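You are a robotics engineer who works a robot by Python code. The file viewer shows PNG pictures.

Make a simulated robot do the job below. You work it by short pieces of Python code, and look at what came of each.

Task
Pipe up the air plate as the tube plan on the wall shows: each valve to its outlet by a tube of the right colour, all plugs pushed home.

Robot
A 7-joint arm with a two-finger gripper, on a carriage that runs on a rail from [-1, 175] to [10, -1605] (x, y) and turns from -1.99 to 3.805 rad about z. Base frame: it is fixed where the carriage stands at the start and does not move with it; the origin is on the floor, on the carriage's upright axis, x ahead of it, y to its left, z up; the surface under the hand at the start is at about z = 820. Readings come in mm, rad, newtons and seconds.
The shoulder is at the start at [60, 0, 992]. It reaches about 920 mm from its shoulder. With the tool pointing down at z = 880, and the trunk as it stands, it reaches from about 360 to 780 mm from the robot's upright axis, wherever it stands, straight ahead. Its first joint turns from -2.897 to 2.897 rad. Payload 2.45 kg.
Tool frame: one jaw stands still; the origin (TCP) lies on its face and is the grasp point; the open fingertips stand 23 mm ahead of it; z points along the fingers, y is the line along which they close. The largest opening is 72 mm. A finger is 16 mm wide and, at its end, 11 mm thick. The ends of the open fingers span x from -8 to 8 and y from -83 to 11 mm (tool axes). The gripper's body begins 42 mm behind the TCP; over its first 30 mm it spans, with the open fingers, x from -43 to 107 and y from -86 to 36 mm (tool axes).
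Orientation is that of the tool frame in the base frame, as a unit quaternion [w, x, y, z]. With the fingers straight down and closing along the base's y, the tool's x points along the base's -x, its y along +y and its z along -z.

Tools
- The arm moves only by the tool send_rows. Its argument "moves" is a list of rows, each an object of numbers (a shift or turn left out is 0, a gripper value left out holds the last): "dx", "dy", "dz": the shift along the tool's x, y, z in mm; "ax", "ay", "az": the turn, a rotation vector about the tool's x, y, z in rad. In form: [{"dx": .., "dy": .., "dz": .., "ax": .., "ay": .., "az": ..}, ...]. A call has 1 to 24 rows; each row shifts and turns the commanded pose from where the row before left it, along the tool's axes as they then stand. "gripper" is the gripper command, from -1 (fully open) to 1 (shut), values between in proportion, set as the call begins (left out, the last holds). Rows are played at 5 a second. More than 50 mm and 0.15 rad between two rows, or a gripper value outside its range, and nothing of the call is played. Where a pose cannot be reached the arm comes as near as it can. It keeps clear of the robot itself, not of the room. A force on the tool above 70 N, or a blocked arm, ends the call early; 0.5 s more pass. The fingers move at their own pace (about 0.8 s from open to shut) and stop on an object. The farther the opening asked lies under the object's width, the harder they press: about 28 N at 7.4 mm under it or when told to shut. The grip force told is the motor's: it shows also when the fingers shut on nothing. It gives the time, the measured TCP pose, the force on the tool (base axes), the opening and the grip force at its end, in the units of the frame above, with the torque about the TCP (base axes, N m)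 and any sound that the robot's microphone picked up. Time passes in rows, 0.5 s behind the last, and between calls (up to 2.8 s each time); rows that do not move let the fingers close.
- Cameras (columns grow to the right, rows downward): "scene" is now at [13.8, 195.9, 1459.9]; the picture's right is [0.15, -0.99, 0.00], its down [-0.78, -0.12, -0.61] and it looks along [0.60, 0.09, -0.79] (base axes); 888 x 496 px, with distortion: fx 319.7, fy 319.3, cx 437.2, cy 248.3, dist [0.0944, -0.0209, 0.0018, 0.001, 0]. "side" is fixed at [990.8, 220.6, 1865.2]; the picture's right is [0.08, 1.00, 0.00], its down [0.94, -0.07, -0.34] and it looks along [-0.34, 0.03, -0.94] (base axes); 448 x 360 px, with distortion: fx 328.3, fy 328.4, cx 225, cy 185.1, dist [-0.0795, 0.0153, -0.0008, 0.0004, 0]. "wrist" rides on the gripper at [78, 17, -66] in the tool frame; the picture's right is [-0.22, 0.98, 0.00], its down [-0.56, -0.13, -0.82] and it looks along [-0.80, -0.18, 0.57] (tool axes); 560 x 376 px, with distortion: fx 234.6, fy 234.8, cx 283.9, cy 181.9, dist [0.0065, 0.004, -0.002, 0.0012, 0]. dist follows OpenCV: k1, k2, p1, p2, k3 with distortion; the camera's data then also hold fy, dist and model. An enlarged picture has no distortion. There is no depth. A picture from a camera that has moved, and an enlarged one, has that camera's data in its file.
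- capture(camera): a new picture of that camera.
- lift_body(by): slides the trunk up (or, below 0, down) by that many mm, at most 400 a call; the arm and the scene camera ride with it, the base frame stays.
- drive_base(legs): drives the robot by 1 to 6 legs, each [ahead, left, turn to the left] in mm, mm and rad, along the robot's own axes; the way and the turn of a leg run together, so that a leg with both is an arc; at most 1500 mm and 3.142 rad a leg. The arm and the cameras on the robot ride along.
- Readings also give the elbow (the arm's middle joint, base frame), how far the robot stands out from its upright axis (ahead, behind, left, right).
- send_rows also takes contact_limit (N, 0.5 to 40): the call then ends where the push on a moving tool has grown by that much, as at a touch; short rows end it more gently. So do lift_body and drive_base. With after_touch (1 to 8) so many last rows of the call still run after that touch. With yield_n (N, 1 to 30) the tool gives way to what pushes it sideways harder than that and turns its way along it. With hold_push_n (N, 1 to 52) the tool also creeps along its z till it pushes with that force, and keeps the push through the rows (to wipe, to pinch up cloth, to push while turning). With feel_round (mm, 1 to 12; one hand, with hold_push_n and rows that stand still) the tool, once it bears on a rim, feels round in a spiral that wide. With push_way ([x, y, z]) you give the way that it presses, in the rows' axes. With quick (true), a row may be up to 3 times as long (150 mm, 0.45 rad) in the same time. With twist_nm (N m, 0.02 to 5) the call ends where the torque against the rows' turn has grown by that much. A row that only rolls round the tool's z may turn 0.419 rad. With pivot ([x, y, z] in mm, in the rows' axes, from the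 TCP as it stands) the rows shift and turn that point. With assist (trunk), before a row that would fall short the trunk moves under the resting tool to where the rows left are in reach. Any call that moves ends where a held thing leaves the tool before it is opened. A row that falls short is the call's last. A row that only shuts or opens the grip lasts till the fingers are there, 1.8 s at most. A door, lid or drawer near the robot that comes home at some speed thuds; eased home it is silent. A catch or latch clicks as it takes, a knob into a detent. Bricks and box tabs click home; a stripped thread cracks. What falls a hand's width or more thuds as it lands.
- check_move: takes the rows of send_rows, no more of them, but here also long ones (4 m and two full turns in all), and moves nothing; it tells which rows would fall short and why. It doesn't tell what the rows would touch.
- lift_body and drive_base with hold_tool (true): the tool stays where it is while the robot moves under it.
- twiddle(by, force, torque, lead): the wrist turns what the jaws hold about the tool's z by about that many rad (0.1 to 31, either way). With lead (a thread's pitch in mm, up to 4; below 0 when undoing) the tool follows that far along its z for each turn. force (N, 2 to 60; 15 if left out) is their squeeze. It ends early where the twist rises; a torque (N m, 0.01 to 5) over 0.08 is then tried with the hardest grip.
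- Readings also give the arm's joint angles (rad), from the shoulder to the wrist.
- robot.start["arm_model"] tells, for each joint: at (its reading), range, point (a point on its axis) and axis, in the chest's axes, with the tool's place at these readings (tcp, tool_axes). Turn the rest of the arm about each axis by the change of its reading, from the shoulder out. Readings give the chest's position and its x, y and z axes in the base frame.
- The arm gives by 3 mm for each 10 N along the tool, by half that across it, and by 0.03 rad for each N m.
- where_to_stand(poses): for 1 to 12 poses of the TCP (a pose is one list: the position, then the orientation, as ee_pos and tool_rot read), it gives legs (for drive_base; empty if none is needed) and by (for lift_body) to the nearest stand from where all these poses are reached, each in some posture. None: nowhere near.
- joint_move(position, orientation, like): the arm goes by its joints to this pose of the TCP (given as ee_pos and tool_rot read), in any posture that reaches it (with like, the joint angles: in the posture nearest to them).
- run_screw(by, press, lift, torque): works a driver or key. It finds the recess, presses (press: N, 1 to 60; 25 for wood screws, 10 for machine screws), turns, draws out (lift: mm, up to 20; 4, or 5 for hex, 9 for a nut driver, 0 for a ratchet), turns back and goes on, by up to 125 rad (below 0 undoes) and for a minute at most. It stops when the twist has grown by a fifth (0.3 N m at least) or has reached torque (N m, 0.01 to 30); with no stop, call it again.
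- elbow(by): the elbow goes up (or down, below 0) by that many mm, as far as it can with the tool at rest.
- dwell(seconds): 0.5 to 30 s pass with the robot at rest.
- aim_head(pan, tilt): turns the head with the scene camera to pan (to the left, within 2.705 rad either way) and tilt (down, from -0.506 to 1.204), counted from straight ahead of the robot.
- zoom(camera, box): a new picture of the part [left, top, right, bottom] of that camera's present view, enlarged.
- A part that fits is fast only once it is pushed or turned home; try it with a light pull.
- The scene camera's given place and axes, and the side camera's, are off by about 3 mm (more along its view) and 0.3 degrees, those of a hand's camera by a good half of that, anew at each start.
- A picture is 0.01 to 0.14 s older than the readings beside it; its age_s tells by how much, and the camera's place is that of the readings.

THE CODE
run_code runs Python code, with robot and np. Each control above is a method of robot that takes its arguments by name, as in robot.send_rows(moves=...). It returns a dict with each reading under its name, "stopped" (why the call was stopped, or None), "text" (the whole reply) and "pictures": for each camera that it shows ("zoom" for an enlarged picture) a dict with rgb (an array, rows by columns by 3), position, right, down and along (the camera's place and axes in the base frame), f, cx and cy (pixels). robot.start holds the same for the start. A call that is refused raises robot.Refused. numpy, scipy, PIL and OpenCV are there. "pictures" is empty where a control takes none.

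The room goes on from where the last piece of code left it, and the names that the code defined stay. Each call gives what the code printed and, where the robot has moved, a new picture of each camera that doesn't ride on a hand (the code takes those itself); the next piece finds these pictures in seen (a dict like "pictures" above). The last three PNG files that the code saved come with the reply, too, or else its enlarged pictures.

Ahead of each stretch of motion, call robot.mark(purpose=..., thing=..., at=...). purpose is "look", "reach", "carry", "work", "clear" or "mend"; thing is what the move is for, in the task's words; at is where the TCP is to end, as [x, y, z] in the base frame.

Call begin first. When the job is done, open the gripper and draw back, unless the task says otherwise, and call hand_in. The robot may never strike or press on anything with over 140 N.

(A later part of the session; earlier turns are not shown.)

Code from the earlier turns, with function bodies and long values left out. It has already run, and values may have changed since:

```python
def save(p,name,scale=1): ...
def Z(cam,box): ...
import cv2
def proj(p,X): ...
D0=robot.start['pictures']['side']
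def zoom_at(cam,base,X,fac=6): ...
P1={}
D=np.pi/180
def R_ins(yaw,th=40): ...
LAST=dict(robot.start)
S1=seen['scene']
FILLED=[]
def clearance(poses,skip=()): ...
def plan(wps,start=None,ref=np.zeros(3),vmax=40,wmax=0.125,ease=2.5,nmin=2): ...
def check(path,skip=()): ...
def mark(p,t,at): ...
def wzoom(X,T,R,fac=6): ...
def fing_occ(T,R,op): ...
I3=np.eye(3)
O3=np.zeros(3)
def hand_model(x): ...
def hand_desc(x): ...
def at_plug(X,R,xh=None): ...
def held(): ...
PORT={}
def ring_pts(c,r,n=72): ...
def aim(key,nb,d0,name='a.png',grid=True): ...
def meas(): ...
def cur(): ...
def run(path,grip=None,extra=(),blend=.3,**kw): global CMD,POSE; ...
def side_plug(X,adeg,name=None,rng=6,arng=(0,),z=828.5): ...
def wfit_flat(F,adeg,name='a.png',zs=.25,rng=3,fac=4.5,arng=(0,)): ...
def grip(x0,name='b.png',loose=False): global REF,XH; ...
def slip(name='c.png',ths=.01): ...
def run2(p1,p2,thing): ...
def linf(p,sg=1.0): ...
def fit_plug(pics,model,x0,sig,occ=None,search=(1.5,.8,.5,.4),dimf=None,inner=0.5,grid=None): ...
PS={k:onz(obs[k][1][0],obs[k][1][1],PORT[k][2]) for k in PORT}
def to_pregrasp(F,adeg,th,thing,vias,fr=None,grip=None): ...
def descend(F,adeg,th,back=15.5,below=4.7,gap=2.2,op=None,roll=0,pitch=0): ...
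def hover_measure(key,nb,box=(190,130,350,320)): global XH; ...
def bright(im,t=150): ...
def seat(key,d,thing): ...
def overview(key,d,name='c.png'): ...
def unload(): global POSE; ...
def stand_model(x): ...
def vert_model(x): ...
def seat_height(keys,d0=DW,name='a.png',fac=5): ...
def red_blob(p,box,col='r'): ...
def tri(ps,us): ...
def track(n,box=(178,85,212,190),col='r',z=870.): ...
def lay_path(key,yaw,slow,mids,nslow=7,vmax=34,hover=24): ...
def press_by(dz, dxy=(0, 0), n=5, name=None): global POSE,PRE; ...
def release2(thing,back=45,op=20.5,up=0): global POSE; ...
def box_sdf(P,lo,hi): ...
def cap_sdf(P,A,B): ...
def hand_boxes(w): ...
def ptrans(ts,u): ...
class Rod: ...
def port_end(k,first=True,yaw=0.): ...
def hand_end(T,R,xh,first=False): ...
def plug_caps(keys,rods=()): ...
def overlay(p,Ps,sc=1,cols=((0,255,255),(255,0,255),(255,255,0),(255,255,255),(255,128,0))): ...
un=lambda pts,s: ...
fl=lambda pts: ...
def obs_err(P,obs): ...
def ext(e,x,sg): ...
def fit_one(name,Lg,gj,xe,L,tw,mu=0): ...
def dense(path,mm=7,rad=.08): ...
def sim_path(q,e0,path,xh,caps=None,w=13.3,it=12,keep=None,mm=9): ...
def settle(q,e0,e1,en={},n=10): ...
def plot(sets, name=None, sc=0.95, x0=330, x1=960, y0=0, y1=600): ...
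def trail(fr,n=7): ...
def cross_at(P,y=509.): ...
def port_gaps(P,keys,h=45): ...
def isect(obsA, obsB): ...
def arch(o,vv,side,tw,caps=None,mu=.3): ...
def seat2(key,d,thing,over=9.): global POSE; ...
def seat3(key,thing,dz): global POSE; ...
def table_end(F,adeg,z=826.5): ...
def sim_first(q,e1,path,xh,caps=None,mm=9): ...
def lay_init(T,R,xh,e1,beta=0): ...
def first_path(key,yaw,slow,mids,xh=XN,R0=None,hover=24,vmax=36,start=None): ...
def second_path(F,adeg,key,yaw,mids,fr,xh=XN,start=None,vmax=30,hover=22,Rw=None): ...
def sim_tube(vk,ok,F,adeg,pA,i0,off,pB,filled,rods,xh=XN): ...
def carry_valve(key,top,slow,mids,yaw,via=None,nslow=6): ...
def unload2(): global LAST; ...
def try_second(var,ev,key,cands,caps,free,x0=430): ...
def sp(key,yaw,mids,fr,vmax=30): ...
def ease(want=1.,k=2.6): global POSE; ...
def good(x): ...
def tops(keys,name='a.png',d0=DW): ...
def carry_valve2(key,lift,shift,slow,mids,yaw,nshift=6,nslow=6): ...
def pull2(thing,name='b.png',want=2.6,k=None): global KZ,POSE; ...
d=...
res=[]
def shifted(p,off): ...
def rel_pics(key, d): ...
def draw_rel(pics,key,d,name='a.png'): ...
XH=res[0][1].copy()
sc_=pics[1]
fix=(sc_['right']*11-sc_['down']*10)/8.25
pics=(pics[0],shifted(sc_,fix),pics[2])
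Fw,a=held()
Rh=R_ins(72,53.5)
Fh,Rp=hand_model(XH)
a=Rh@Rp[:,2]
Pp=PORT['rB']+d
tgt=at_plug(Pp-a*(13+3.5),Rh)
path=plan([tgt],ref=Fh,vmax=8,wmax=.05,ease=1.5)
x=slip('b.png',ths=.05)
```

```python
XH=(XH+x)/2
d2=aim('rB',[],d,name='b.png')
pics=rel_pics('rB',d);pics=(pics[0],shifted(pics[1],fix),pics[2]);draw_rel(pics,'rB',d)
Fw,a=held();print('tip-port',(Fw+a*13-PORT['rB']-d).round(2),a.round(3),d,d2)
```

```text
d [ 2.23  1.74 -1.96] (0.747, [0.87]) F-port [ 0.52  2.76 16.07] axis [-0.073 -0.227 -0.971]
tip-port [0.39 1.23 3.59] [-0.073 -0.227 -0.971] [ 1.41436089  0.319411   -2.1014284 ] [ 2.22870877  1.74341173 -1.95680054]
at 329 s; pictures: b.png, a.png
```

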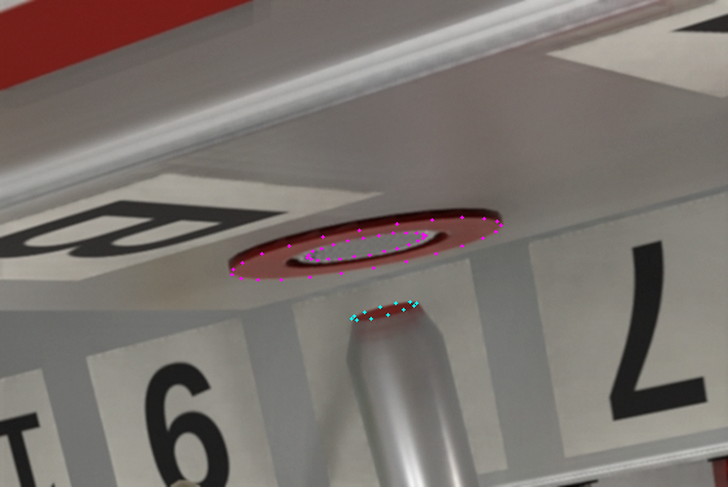

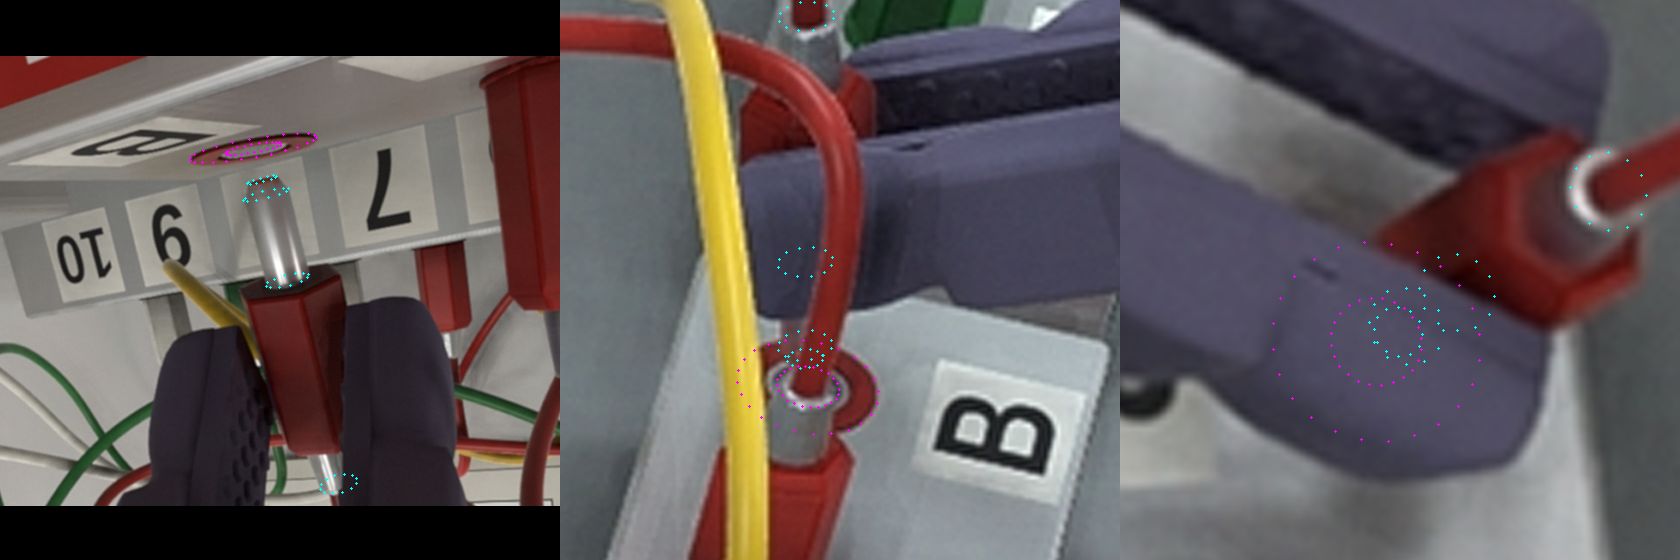

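```python
T,R=cur();Fw,a=held();hb=a*[1,1,0];hb/=np.linalg.norm(hb)
e=np.array([-.1,-.2,0])
pts=[T,T+e+a*3,T+e+a*5.8,T+e+a*8.0,T+e+a*8.0+hb*1.7+[0,0,-.8],T+e+a*8.0+hb*3.4+[0,0,-1.6],T+e+a*8.0+hb*4.8+[0,0,-2.4]]
path=[(p,R) for p in pts];path.append(path[-1])
r=run(path,contact_limit=7,blend=0)
res2=[];pz=wzoom(np.array([2,-7,22.]),O3,I3,3.0);oc=fing_occ(O3,I3,LAST['gripper_width']);piv=np.array([.25,-7.2,24.2])
for th in (53,58,63,68):
    a_=np.array([np.sin(th*D),0,np.cos(th*D)]);x0=np.r_[piv+a_*9.4,th*D,0,-13*D]
    x,q=fit_plug([pz],hand_model,x0,[3,.8,3,.1,.04,.3],occ=oc,grid=[(0,np.arange(-2,2.1,1)),(2,np.arange(-2,2.1,1))],search=(1.2,1,.7,.5,.4));res2.append((q[0]/q[1]**2,x,q));print(hand_desc(x),q)
res2.sort(key=lambda a:a[0]);XH=res2[0][1].copy()
pics=rel_pics('rB',d);pics=(pics[0],shifted(pics[1],fix),pics[2]);draw_rel(pics,'rB',d)
Fw,a=held();print('tip-port',(Fw+a*13-PORT['rB']-d).round(2),a.round(3))
```

```text
clock 331.2 | pos [685.2, 354.8, 888.1] | force [-1.6, -0.4, -0.1] | torque [-0.02, 0.02, 0.0] | width 13.1 | force 27.9 | joint angles [0.602, 1.052, 0.78, 1.531, 0.419, 0.541, -1.915]
    stopped in row 6: the force on the tool changed by as much as was asked; the commanded pose now lies on the row's line, as far along as the tool got ["stopped in row 6: the force on the tool changed by as much as was asked; the commanded pose now lies on the row's line, as far along as the tool got"]
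   err [1.1 1.3 3. ] [ 0.41 -0.39 -0.26]
back 17.42 below 2.01 y -7.31 th 60.92 side -0.18 roll -14.8 (0.033, 75)
back 17.41 below 2.01 y -7.33 th 60.89 side -0.12 roll -14.7 (0.033, 75)
back 17.42 below 2.00 y -7.33 th 60.90 side -0.15 roll -14.8 (0.037, 75)
back 17.41 below 2.02 y -7.31 th 60.92 side -0.13 roll -14.8 (0.035, 75)
tip-port [ 0.7  -0.66 -3.75] [-0.029 -0.115 -0.993]
at 331 s; pictures: scene, side, a.png
```

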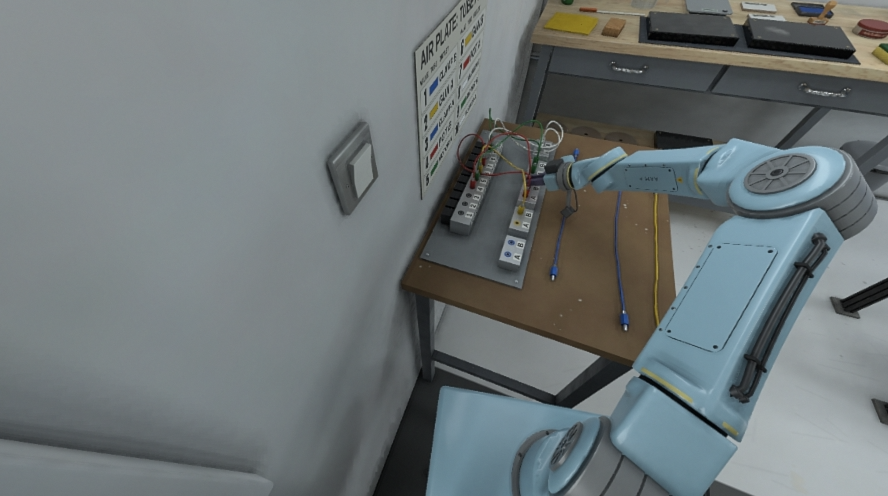

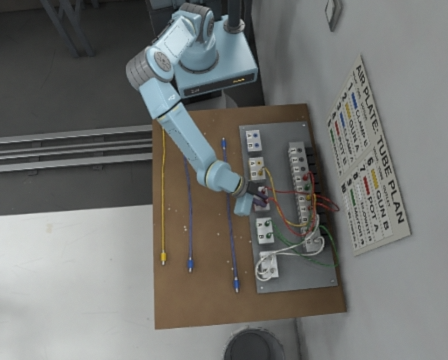

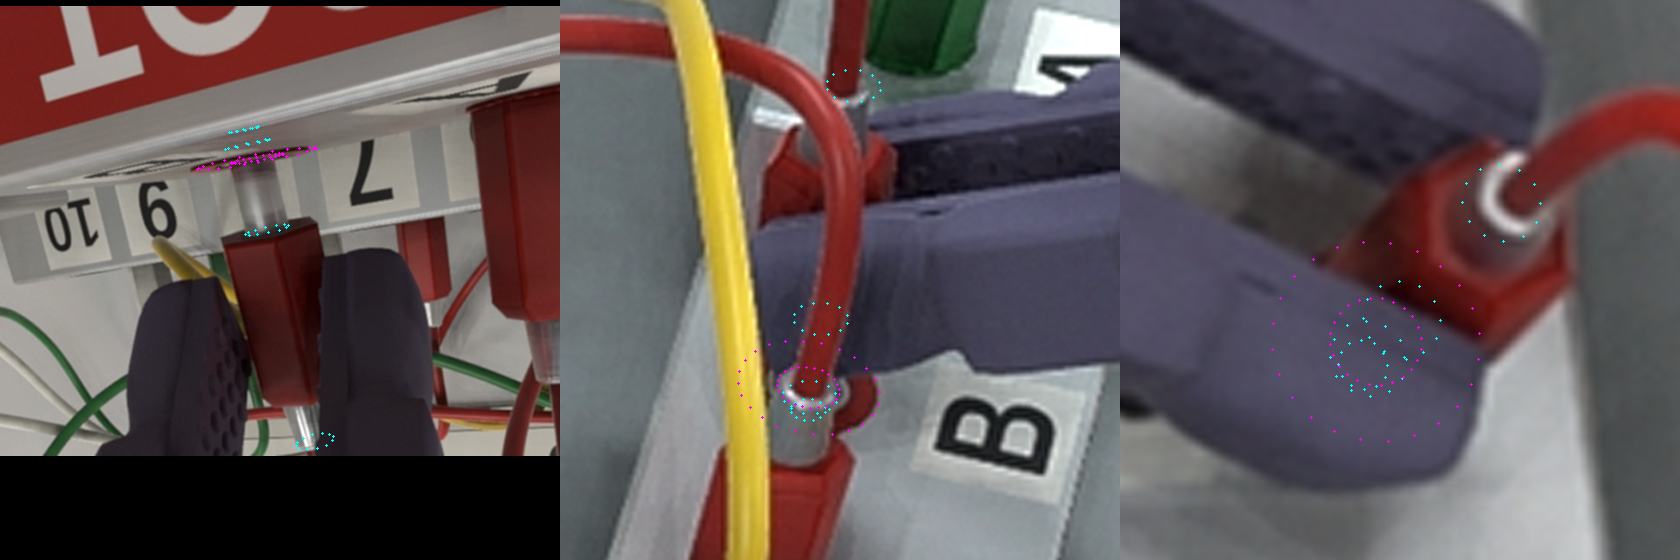

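```python
def refit(ths,piv=np.array([.25,-7.2,24.2]),s=9.4,ro=-14):
    global XH
    rs=[];pz=wzoom(np.array([2,-7,22.]),O3,I3,3.0);oc=fing_occ(O3,I3,LAST['gripper_width'])
    for th in ths:
        a_=np.array([np.sin(th*D),0,np.cos(th*D)]);x0=np.r_[piv+a_*s,th*D,0,ro*D]
        x,q=fit_plug([pz],hand_model,x0,[3,.8,3,.1,.04,.3],occ=oc,grid=[(0,np.arange(-2,2.1,1)),(2,np.arange(-2,2.1,1))],search=(1.2,1,.7,.5,.4));rs.append((q[0]/q[1]**2,x,q))
    rs.sort(key=lambda a:a[0]);XH=rs[0][1].copy();print(hand_desc(XH),rs[0][2])
T,R=cur()
path=[(T+hb*s_+[0,0,-z_],R) for s_,z_ in ((0,0),(1.,.2),(2.,.5),(2.8,.9),(2.8,.9),(2.8,.9))]
r=run(path,contact_limit=11,blend=0)
refit((52,56,60))
pics=rel_pics('rB',d);pics=(pics[0],shifted(pics[1],fix),pics[2]);draw_rel(pics,'rB',d)
Fw,a=held();print('tip-port',(Fw+a*13-PORT['rB']-d).round(2),a.round(3))
```

```text
clock 332.3 | pos [685.1, 354.8, 888.3] | force [2.0, 2.5, 1.2] | torque [0.08, -0.09, 0.02] | width 13.1 | force 28.2 | joint angles [0.6, 1.049, 0.777, 1.531, 0.417, 0.543, -1.911]
    None ['mean force: [1.6, 2.24, 1.56]']
   err [0.8 2.7 1.1] [-0.2   0.1   0.23]
back 17.60 below 3.52 y -7.19 th 57.93 side -0.46 roll -14.0 (0.028, 72)
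tip-port [-0.27 -3.35 -5.03] [-0.01  -0.071 -0.997]
at 332 s; pictures: scene, side, a.png
```

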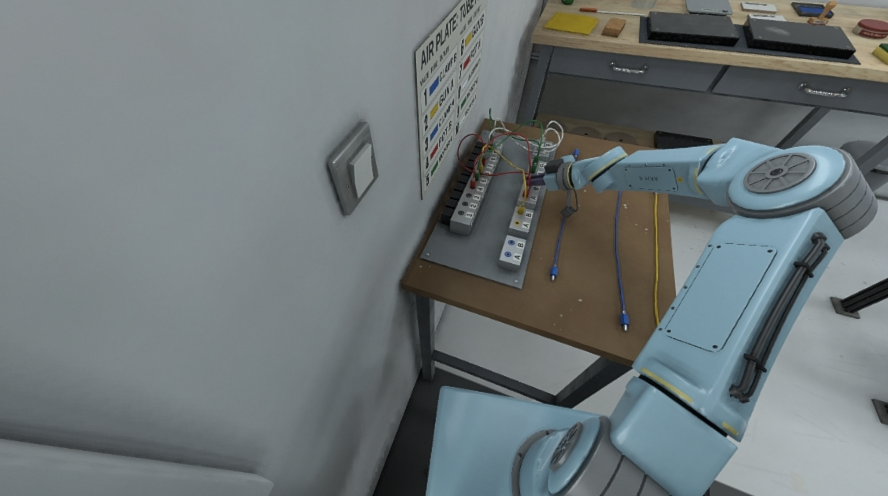

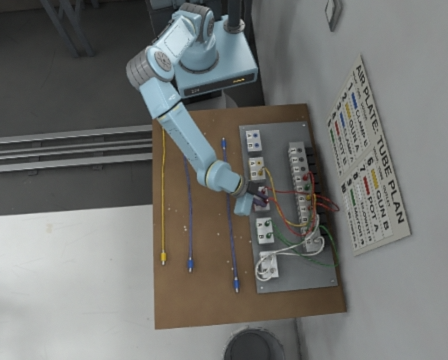

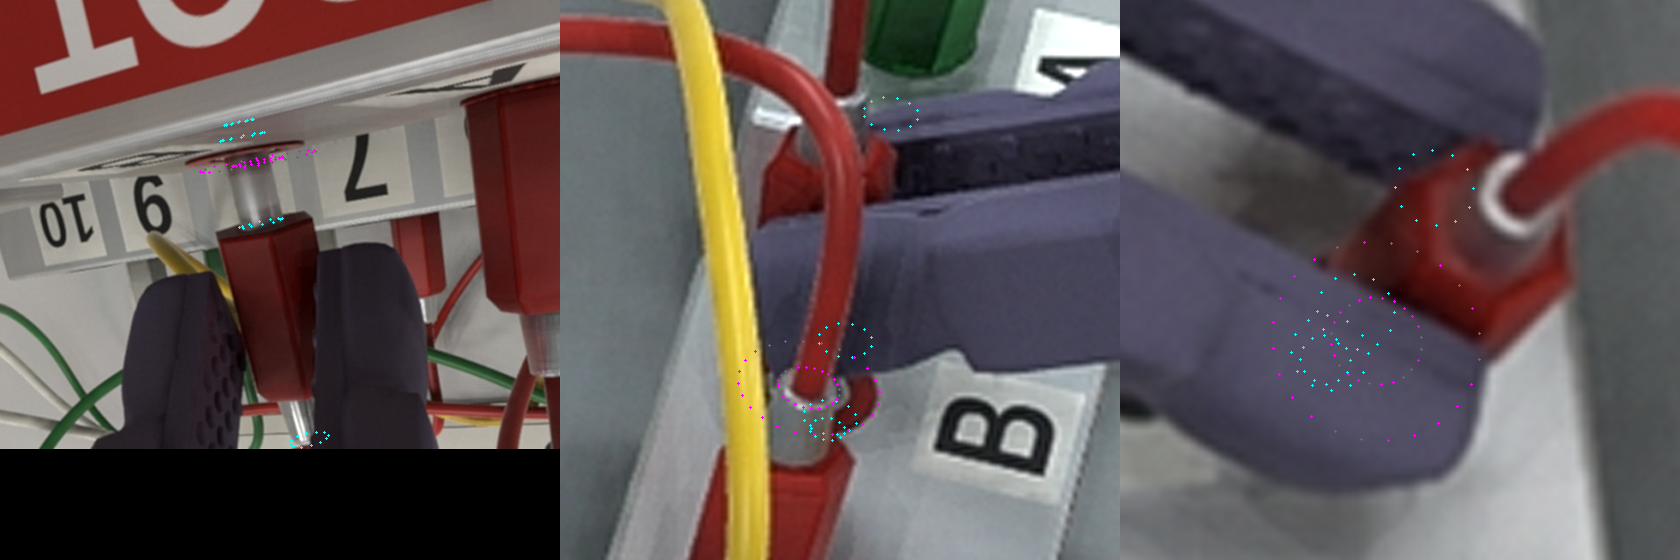

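```python
POSE=meas();T,R=cur()
path=[(T+hb*s_+[0,0,-z_],R) for s_,z_ in ((0,0),(1.5,.4),(3.,.8),(4.5,1.2),(4.5,1.2),(4.5,1.2))]
r=run(path,contact_limit=11,blend=1.)
refit((50,54,58,62))
pics=rel_pics('rB',d);pics=(pics[0],shifted(pics[1],fix),pics[2]);draw_rel(pics,'rB',d)
Fw,a=held();print('tip-port',(Fw+a*13-PORT['rB']-d).round(2),a.round(3))
```

```text
clock 333.5 | pos [684.5, 351.9, 887.0] | force [3.2, 3.0, 1.9] | torque [0.13, -0.1, -0.07] | width 12.5 | force 28.0 | joint angles [0.614, 1.052, 0.784, 1.538, 0.415, 0.539, -1.922]
    None ['mean force: [3.16, 3.16, 2.39]']
   err [ 0.8  1.4 -0.1] [ 0.11 -0.24 -0.13]
back 16.99 below 2.65 y -7.02 th 53.23 side 0.22 roll -15.8 (0.024, 69)
tip-port [ 0.68 -0.2  -4.97] [ 0.008  0.013 -1.   ]
at 334 s; pictures: scene, side, a.png
```

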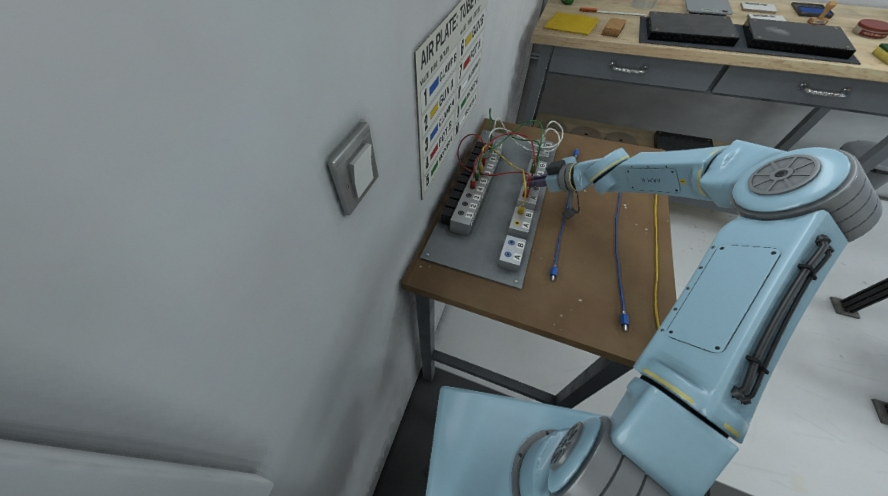

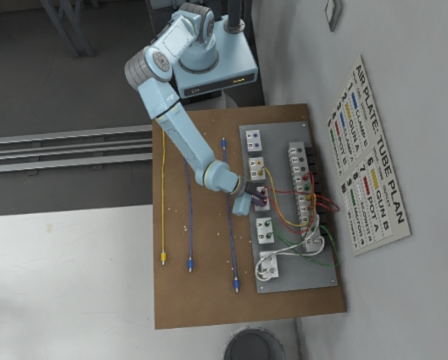

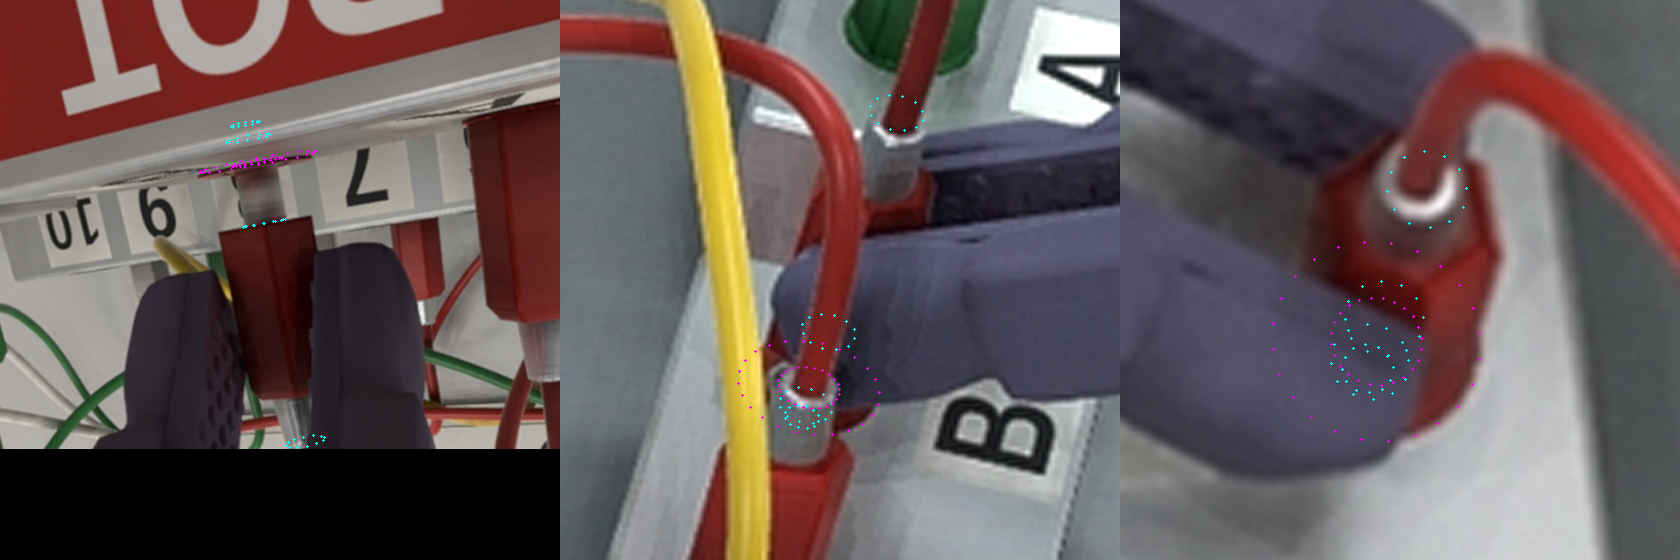

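```python
POSE=meas();mark('work','red plug into POT B',POSE[0]+[0,0,-8])
r=press_by(16.5,(1.6,1.8),name='a.png')
if 'snap' in r['text']:
    FILLED.append('rB');r=pull2('red plug in POT B')
```

```text
clock 334.9 | pos [684.9, 351.7, 879.0] | force [-0.9, 0.9, 19.3] | torque [0.31, -0.18, 0.01] | width 12.2 | force 28.4 | joint angles [0.62, 1.079, 0.794, 1.534, 0.415, 0.525, -1.936]
    None ['heard: snap']
   preload 8.5
clock 336.2 | pos [683.9, 352.6, 879.8] | force [0.6, -2.6, -3.2] | torque [-0.13, 0.02, -0.05] | width 12.2 | force 28.6 | joint angles [0.606, 1.061, 0.773, 1.534, 0.408, 0.534, -1.913]
    None ['mean force: [0.47, -1.68, -2.28]']
   k 2.15 up 10.2
at 336 s; pictures: scene, side, a.png, b.png
```

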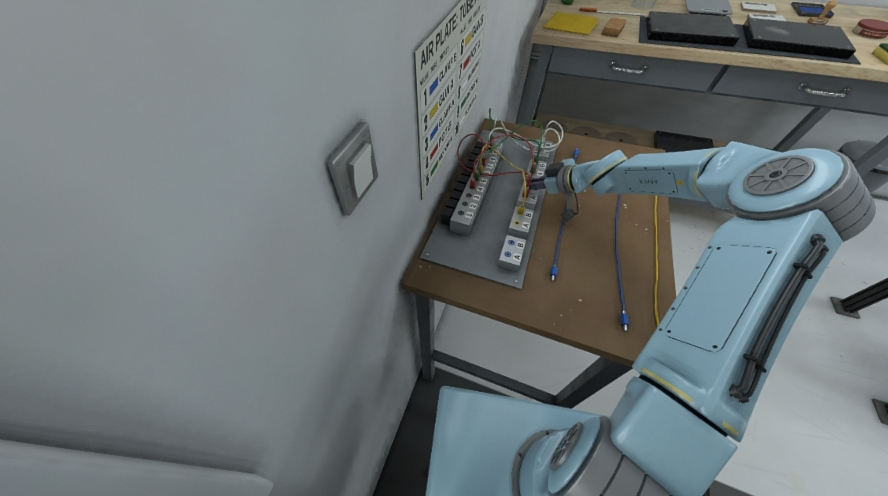

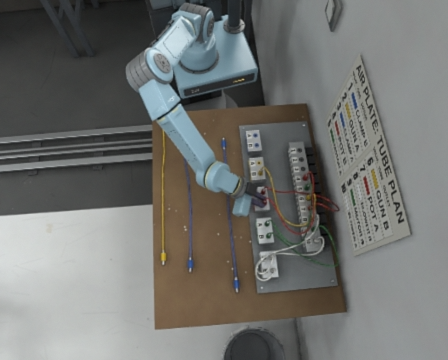

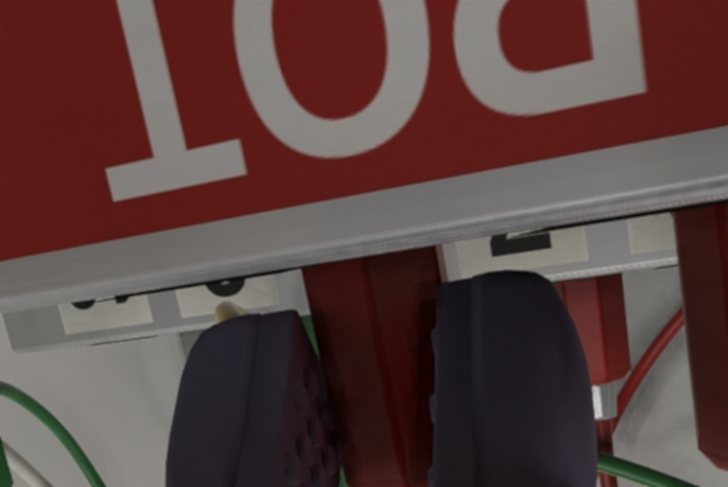

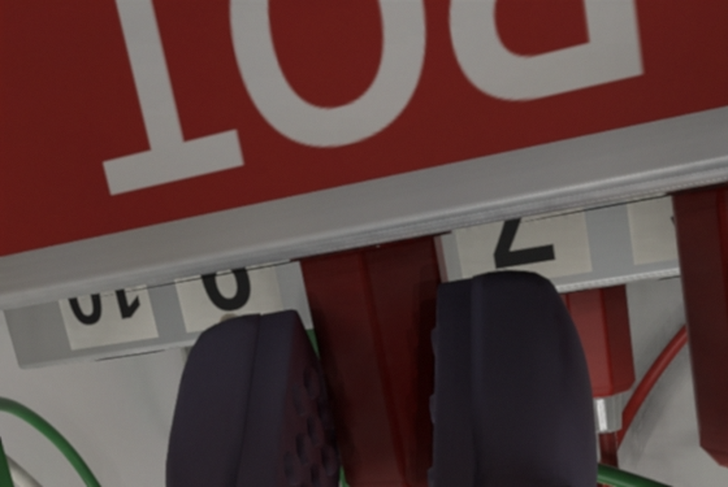

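```python
r=release2('red plug in POT B',up=8)
tops(['rA','rB','gA','v6'],'a.png')
F2,a2=side_plug([448,256],180,'b.png',arng=(-6,0,6))
save(Z('side',[140,100,350,300]),'c.png',2.2)
```

```text
clock 337.7 | pos [673.6, 320.4, 914.1] | force [-0.2, 0.0, -0.7] | torque [0.03, 0.04, 0.02] | width 20.0 | force 0.1 | joint angles [0.681, 0.983, 0.789, 1.583, 0.387, 0.599, -1.916]
   err [ 3.4  1.7 -0.1] [-0.72  0.55  0.03]
  side plug [446.6 256.3 828.5] 180.8 (0.073, 106)
at 338 s; pictures: scene, side, a.png, b.png, c.png
```

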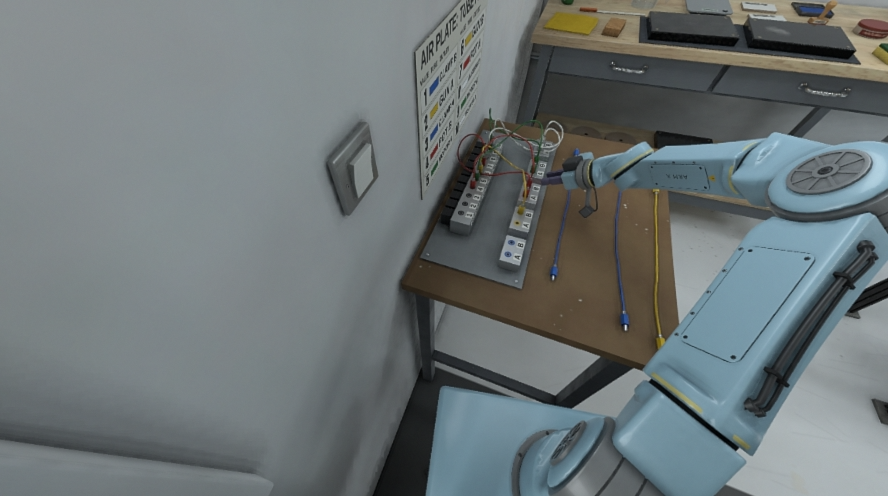

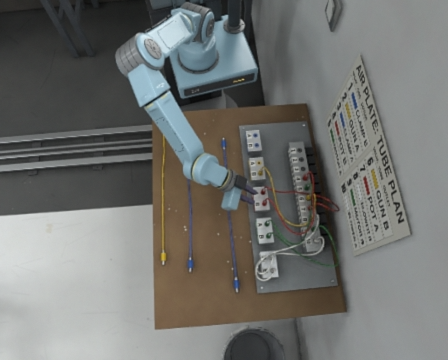

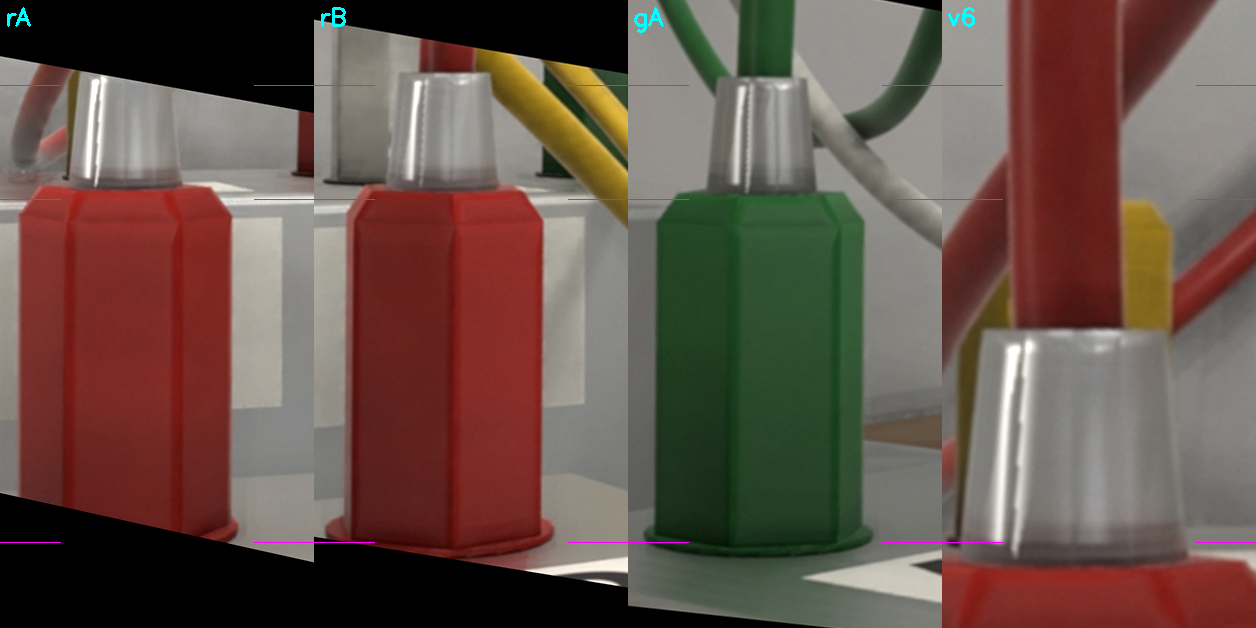

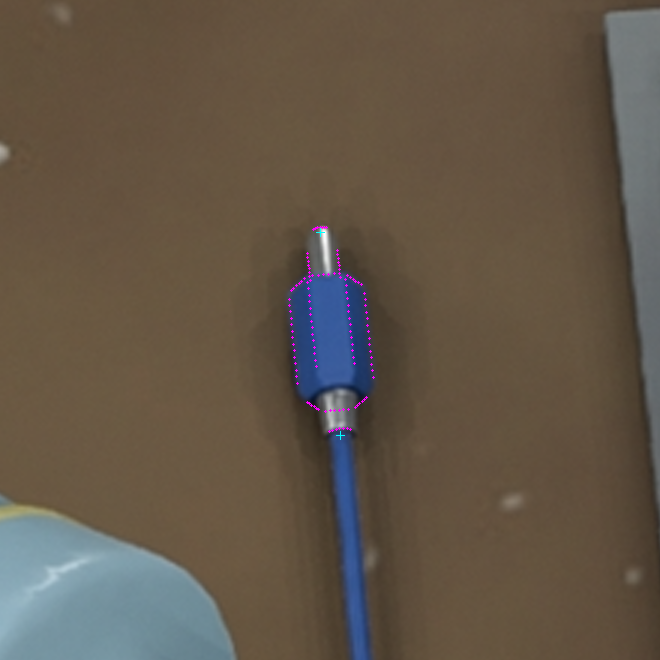

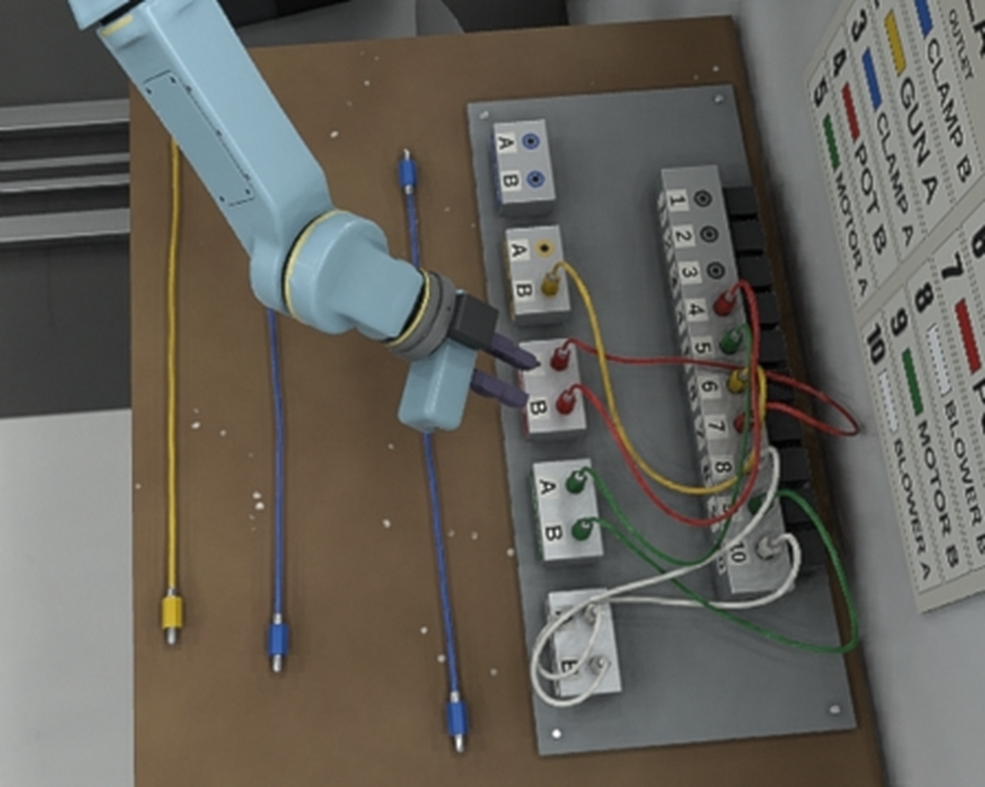

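```python
r=to_pregrasp(F2,a2,40,'blue tube plug',[[625,285,935],[530,265,912]],fr=[.25,.82])
if not r['stopped']:
    F,ad=wfit_flat(F2,a2)
```

```text
rows 20 clear {'fing': (27.8, 'table'), 'fing_p': (23.7, 'rA'), 'body': (43.4, 'table'), 'body_p': (67.0, 'yB'), 'cam': (49.3, 'table'), 'cam_p': (123.3, 'yB')} | every row is in reach
clock 341.9 | pos [493.1, 266.3, 867.3] | force [-0.4, -1.1, -0.1] | torque [0.0, -0.06, 0.01] | width 20.0 | force 0.1 | joint angles [-0.005, 0.913, -0.108, 1.541, -0.456, 1.904, -0.604]
   err [ 1.8  0.1 -1.4] [ 0.44 -0.09  0.16]
  wrist plug [446.3 256.8 826.7] 180.6 (0.038, 71)  free z [446.4 256.9 826.9] (0.035, 71)
at 342 s; pictures: scene, side, a.png
```

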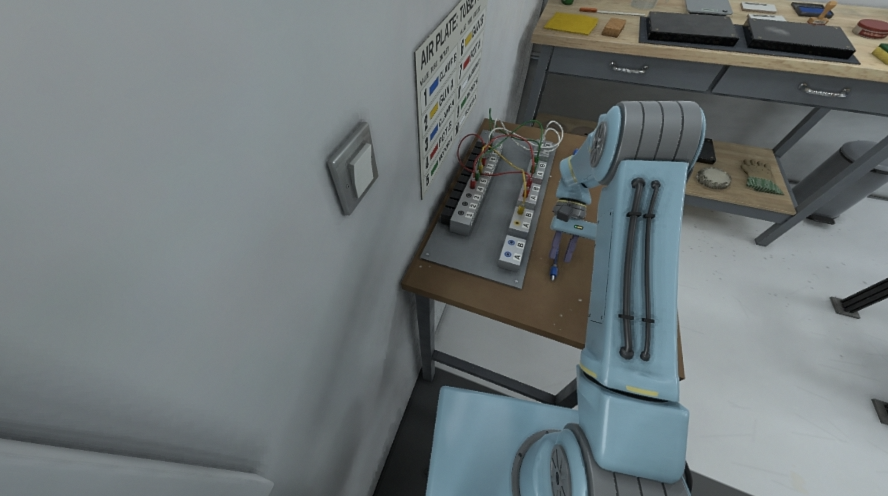

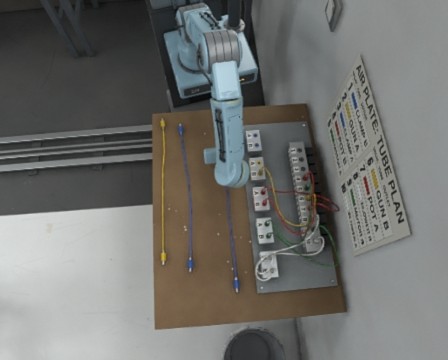

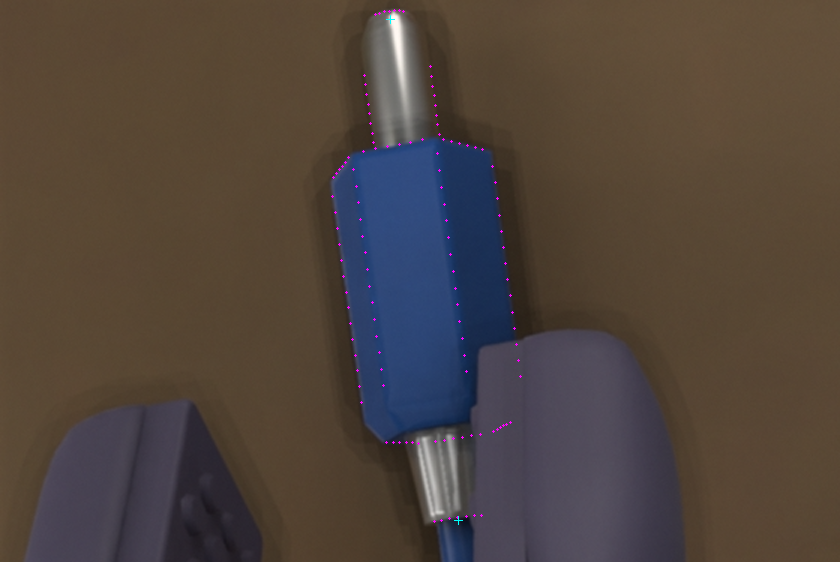

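```python
x=descend(F,ad,40,back=16.4,below=5.4)
if good(x):
    grip(x)
    p1,p2=carry_valve('v3',[442,224,1206],[460,222,1184],[[494,268,1145],[535,345,1070],[568,435,992]],21)
```

```text
clock 343.7 | pos [476.2, 266.2, 840.8] | force [1.6, 0.4, 0.8] | torque [0.0, 0.01, 0.0] | width 20.0 | force 0.1 | joint angles [-0.031, 0.932, -0.138, 1.613, -0.374, 1.784, -0.564]
   err [ 1.1 -0.6 -1.4] [-0.02 -0.2   0.2 ]
  between back 16.12 below 5.77 y -9.64 th 40.15 side -0.08 roll 0.6 (0.017, 86)
clock 344.2 | pos [476.2, 266.3, 840.7] | force [0.6, 0.2, 0.7] | torque [0.0, 0.01, 0.04] | width 13.7 | force 28.2 | joint angles [-0.03, 0.935, -0.136, 1.607, -0.382, 1.796, -0.567]
    None ['mean force: [-0.02, -0.28, 0.72]']
  gripped back 15.92 below 5.78 y -7.17 th 40.06 side 0.71 roll 1.4 (0.032, 66)
rows 39 clear {'fing': (1.0, 'table'), 'fing_p': (21.6, 'v4'), 'body': (16.8, 'table'), 'body_p': (56.5, 'yB'), 'cam': (36.9, 'manif'), 'cam_p': (128.4, 'yB')} | every row is in reach
  final {'fing': (2.0, 'manif'), 'fing_p': (17.6, 'v4'), 'body': (45.1, 'manif'), 'body_p': (55.0, 'v4'), 'cam': (14.8, 'manif'), 'cam_p': (143.3, 'v4')} 23 16
at 344 s; pictures: scene, side, a.png, b.png
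```

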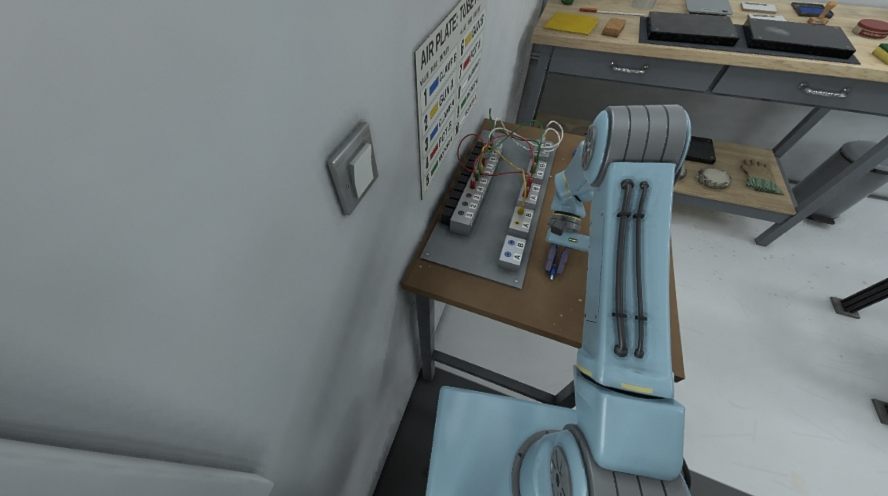

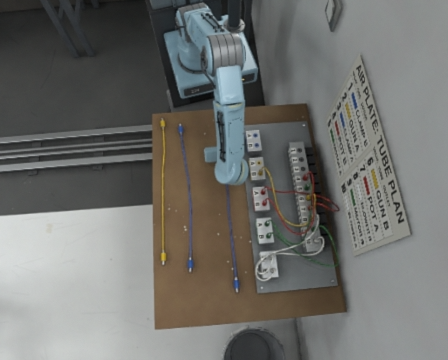

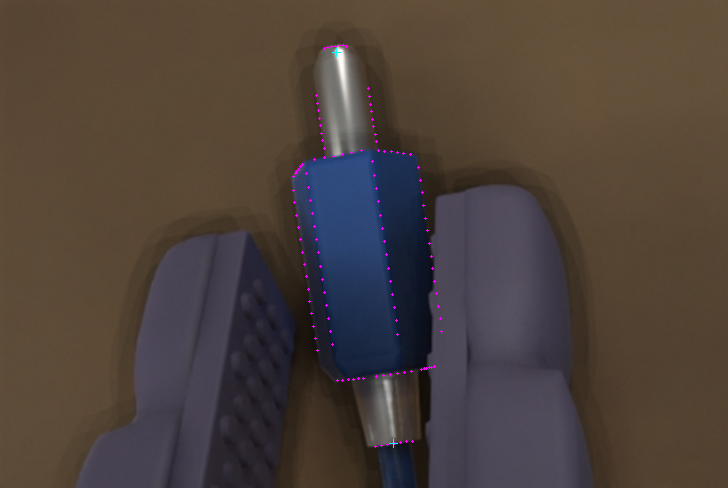

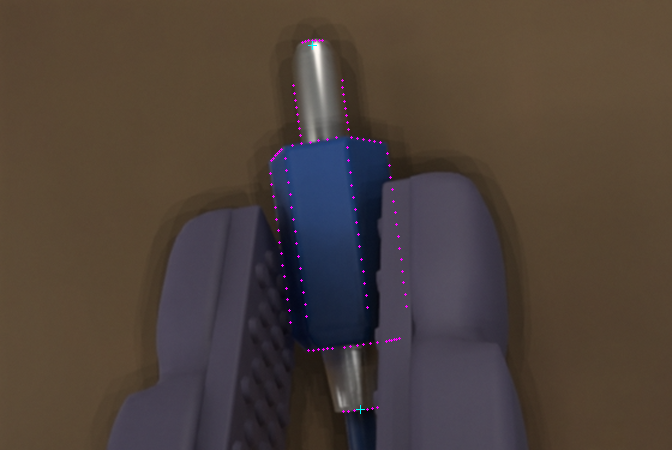

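```python
r=run2(p1,p2,'blue tube to valve 3');print('elbow',r['elbow'])
if not r['stopped']:
    d,u,v,sc,h,l=hover_measure('v3',['v2'],box=(170,100,340,260))
```

```text
clock 349.2 | pos [445.0, 229.2, 1210.7] | force [-0.4, -0.7, 0.1] | torque [-0.01, -0.07, -0.02] | width 13.7 | force 28.1 | joint angles [-0.154, -0.22, -0.18, 2.039, -0.372, 0.74, 0.017]
   err [ 0.6  1.3 -1.8] [-0.2   0.5  -0.16]
clock 352.5 | pos [577.5, 507.7, 920.1] | force [0.3, 0.1, -0.3] | torque [0.02, 0.02, -0.02] | width 13.7 | force 27.8 | joint angles [-0.632, 0.658, -0.326, 1.859, -0.354, -0.033, 0.653]
   err [ 1.7 -1.4 -2.2] [ 0.29  0.06 -0.06]
elbow [251.3, 383.4, 1290.9]
  now back 15.91 below 5.86 y -7.21 th 40.27 side 0.65 roll 1.6 (0.037, 75)
  d [ 1.2   1.24 -0.95] (0.641, [0.82, 0.84]) F-port [ 0.72 -2.6  21.78] axis [-0.003  0.004 -1.   ]
  overhead: along 0.31 lateral -2.68 (shift 0.55 -0.00) score 27
at 353 s; pictures: scene, side, a.png, c.png, b.png
```

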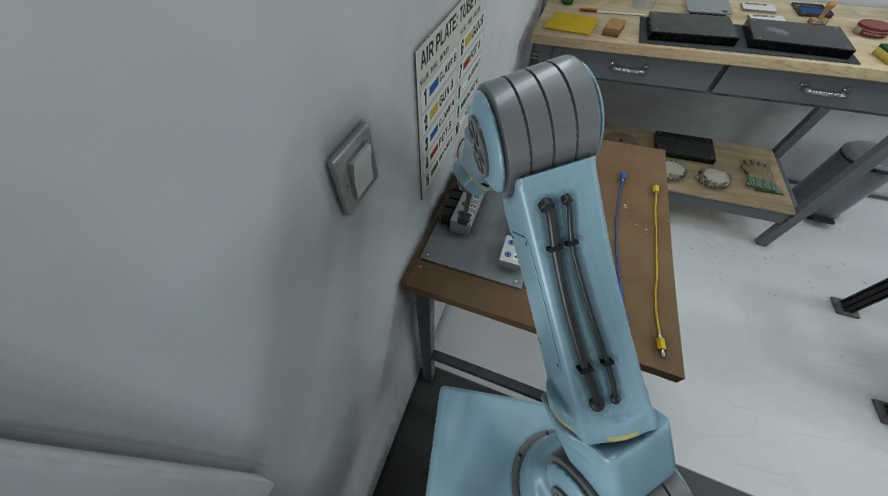

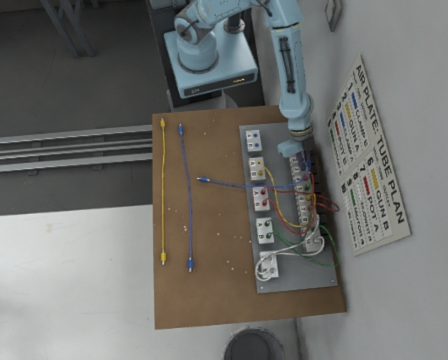

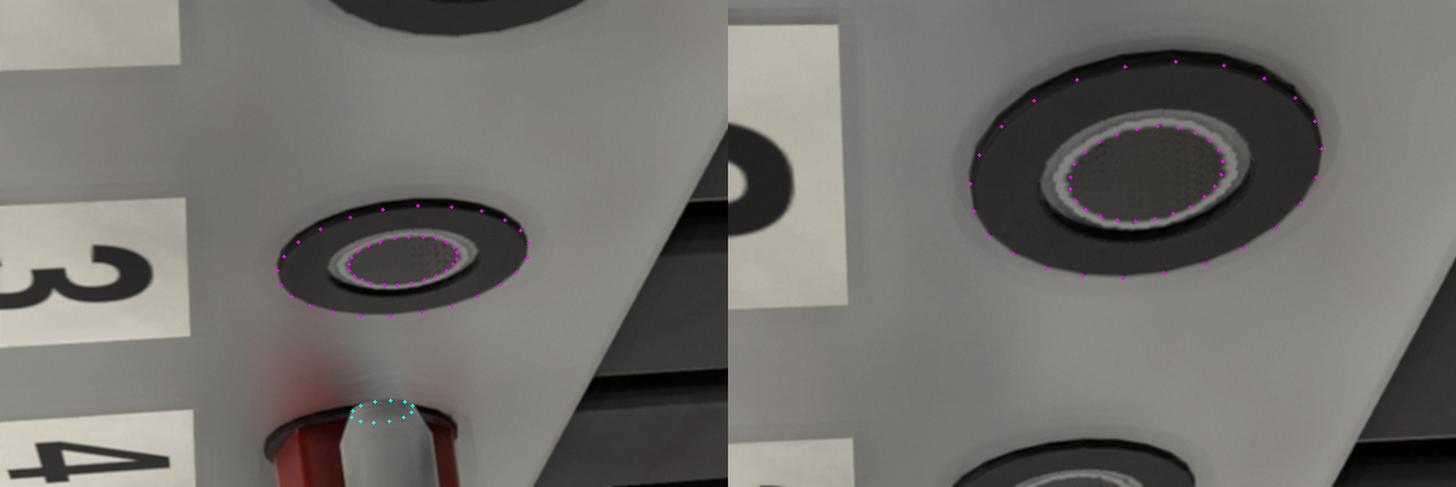

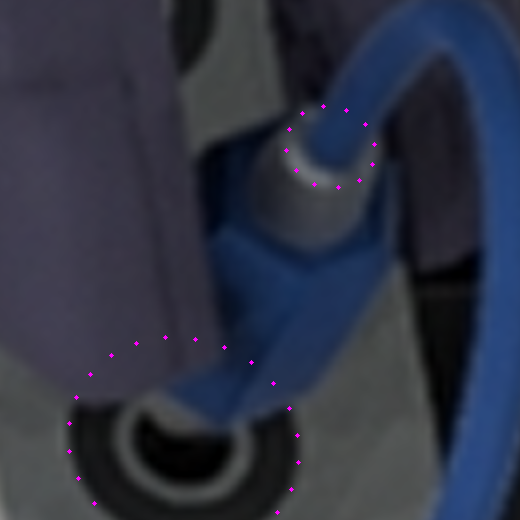

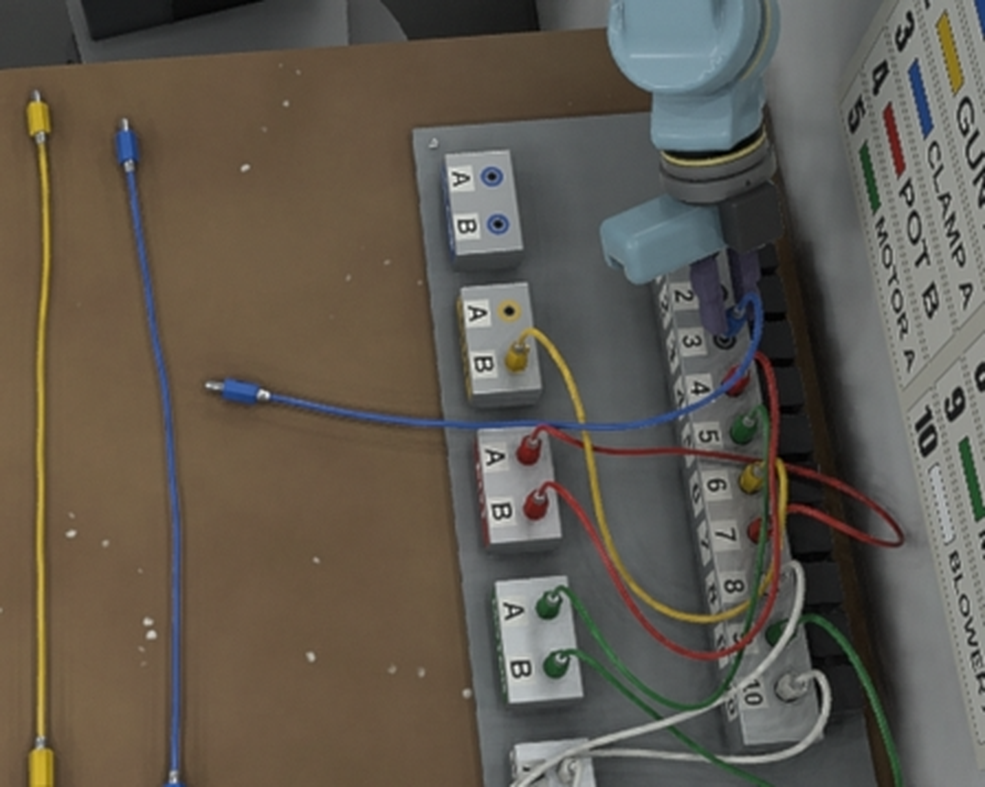

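```python
ok=seat2('v3',d-h*u*.5,'blue plug into valve 3',over=9.)
```

```text
clock 353.7 | pos [575.9, 511.0, 908.2] | force [0.4, -0.8, 1.3] | torque [-0.08, -0.05, -0.05] | width 13.7 | force 27.8 | joint angles [-0.654, 0.686, -0.349, 1.862, -0.332, -0.063, 0.667]
   err [ 0.5 -0.2  0.3] [-0.29  0.2  -0.33]
clock 355.1 | pos [575.2, 509.9, 898.1] | force [1.1, -0.4, 17.4] | torque [-0.03, -0.25, -0.02] | width 13.7 | force 27.8 | joint angles [-0.672, 0.712, -0.375, 1.873, -0.304, -0.113, 0.679]
    None ['heard: snap']
   preload 6.9
clock 356.4 | pos [575.6, 510.1, 898.3] | force [0.4, -0.8, -0.4] | torque [0.02, -0.05, 0.02] | width 13.7 | force 28.1 | joint angles [-0.658, 0.705, -0.356, 1.868, -0.316, -0.091, 0.672]
    None ['mean force: [0.76, -0.36, -0.03]']
   k 2.26 up 8.8
clock 357.1 | pos [575.7, 510.1, 898.4] | force [0.6, -1.8, -3.0] | torque [-0.01, 0.0, -0.02] | width 13.7 | force 27.8 | joint angles [-0.654, 0.703, -0.353, 1.866, -0.318, -0.087, 0.67]
    None ['mean force: [0.15, -0.2, -1.87]']
HOLDS
at 357 s; pictures: scene, side, b.png
```

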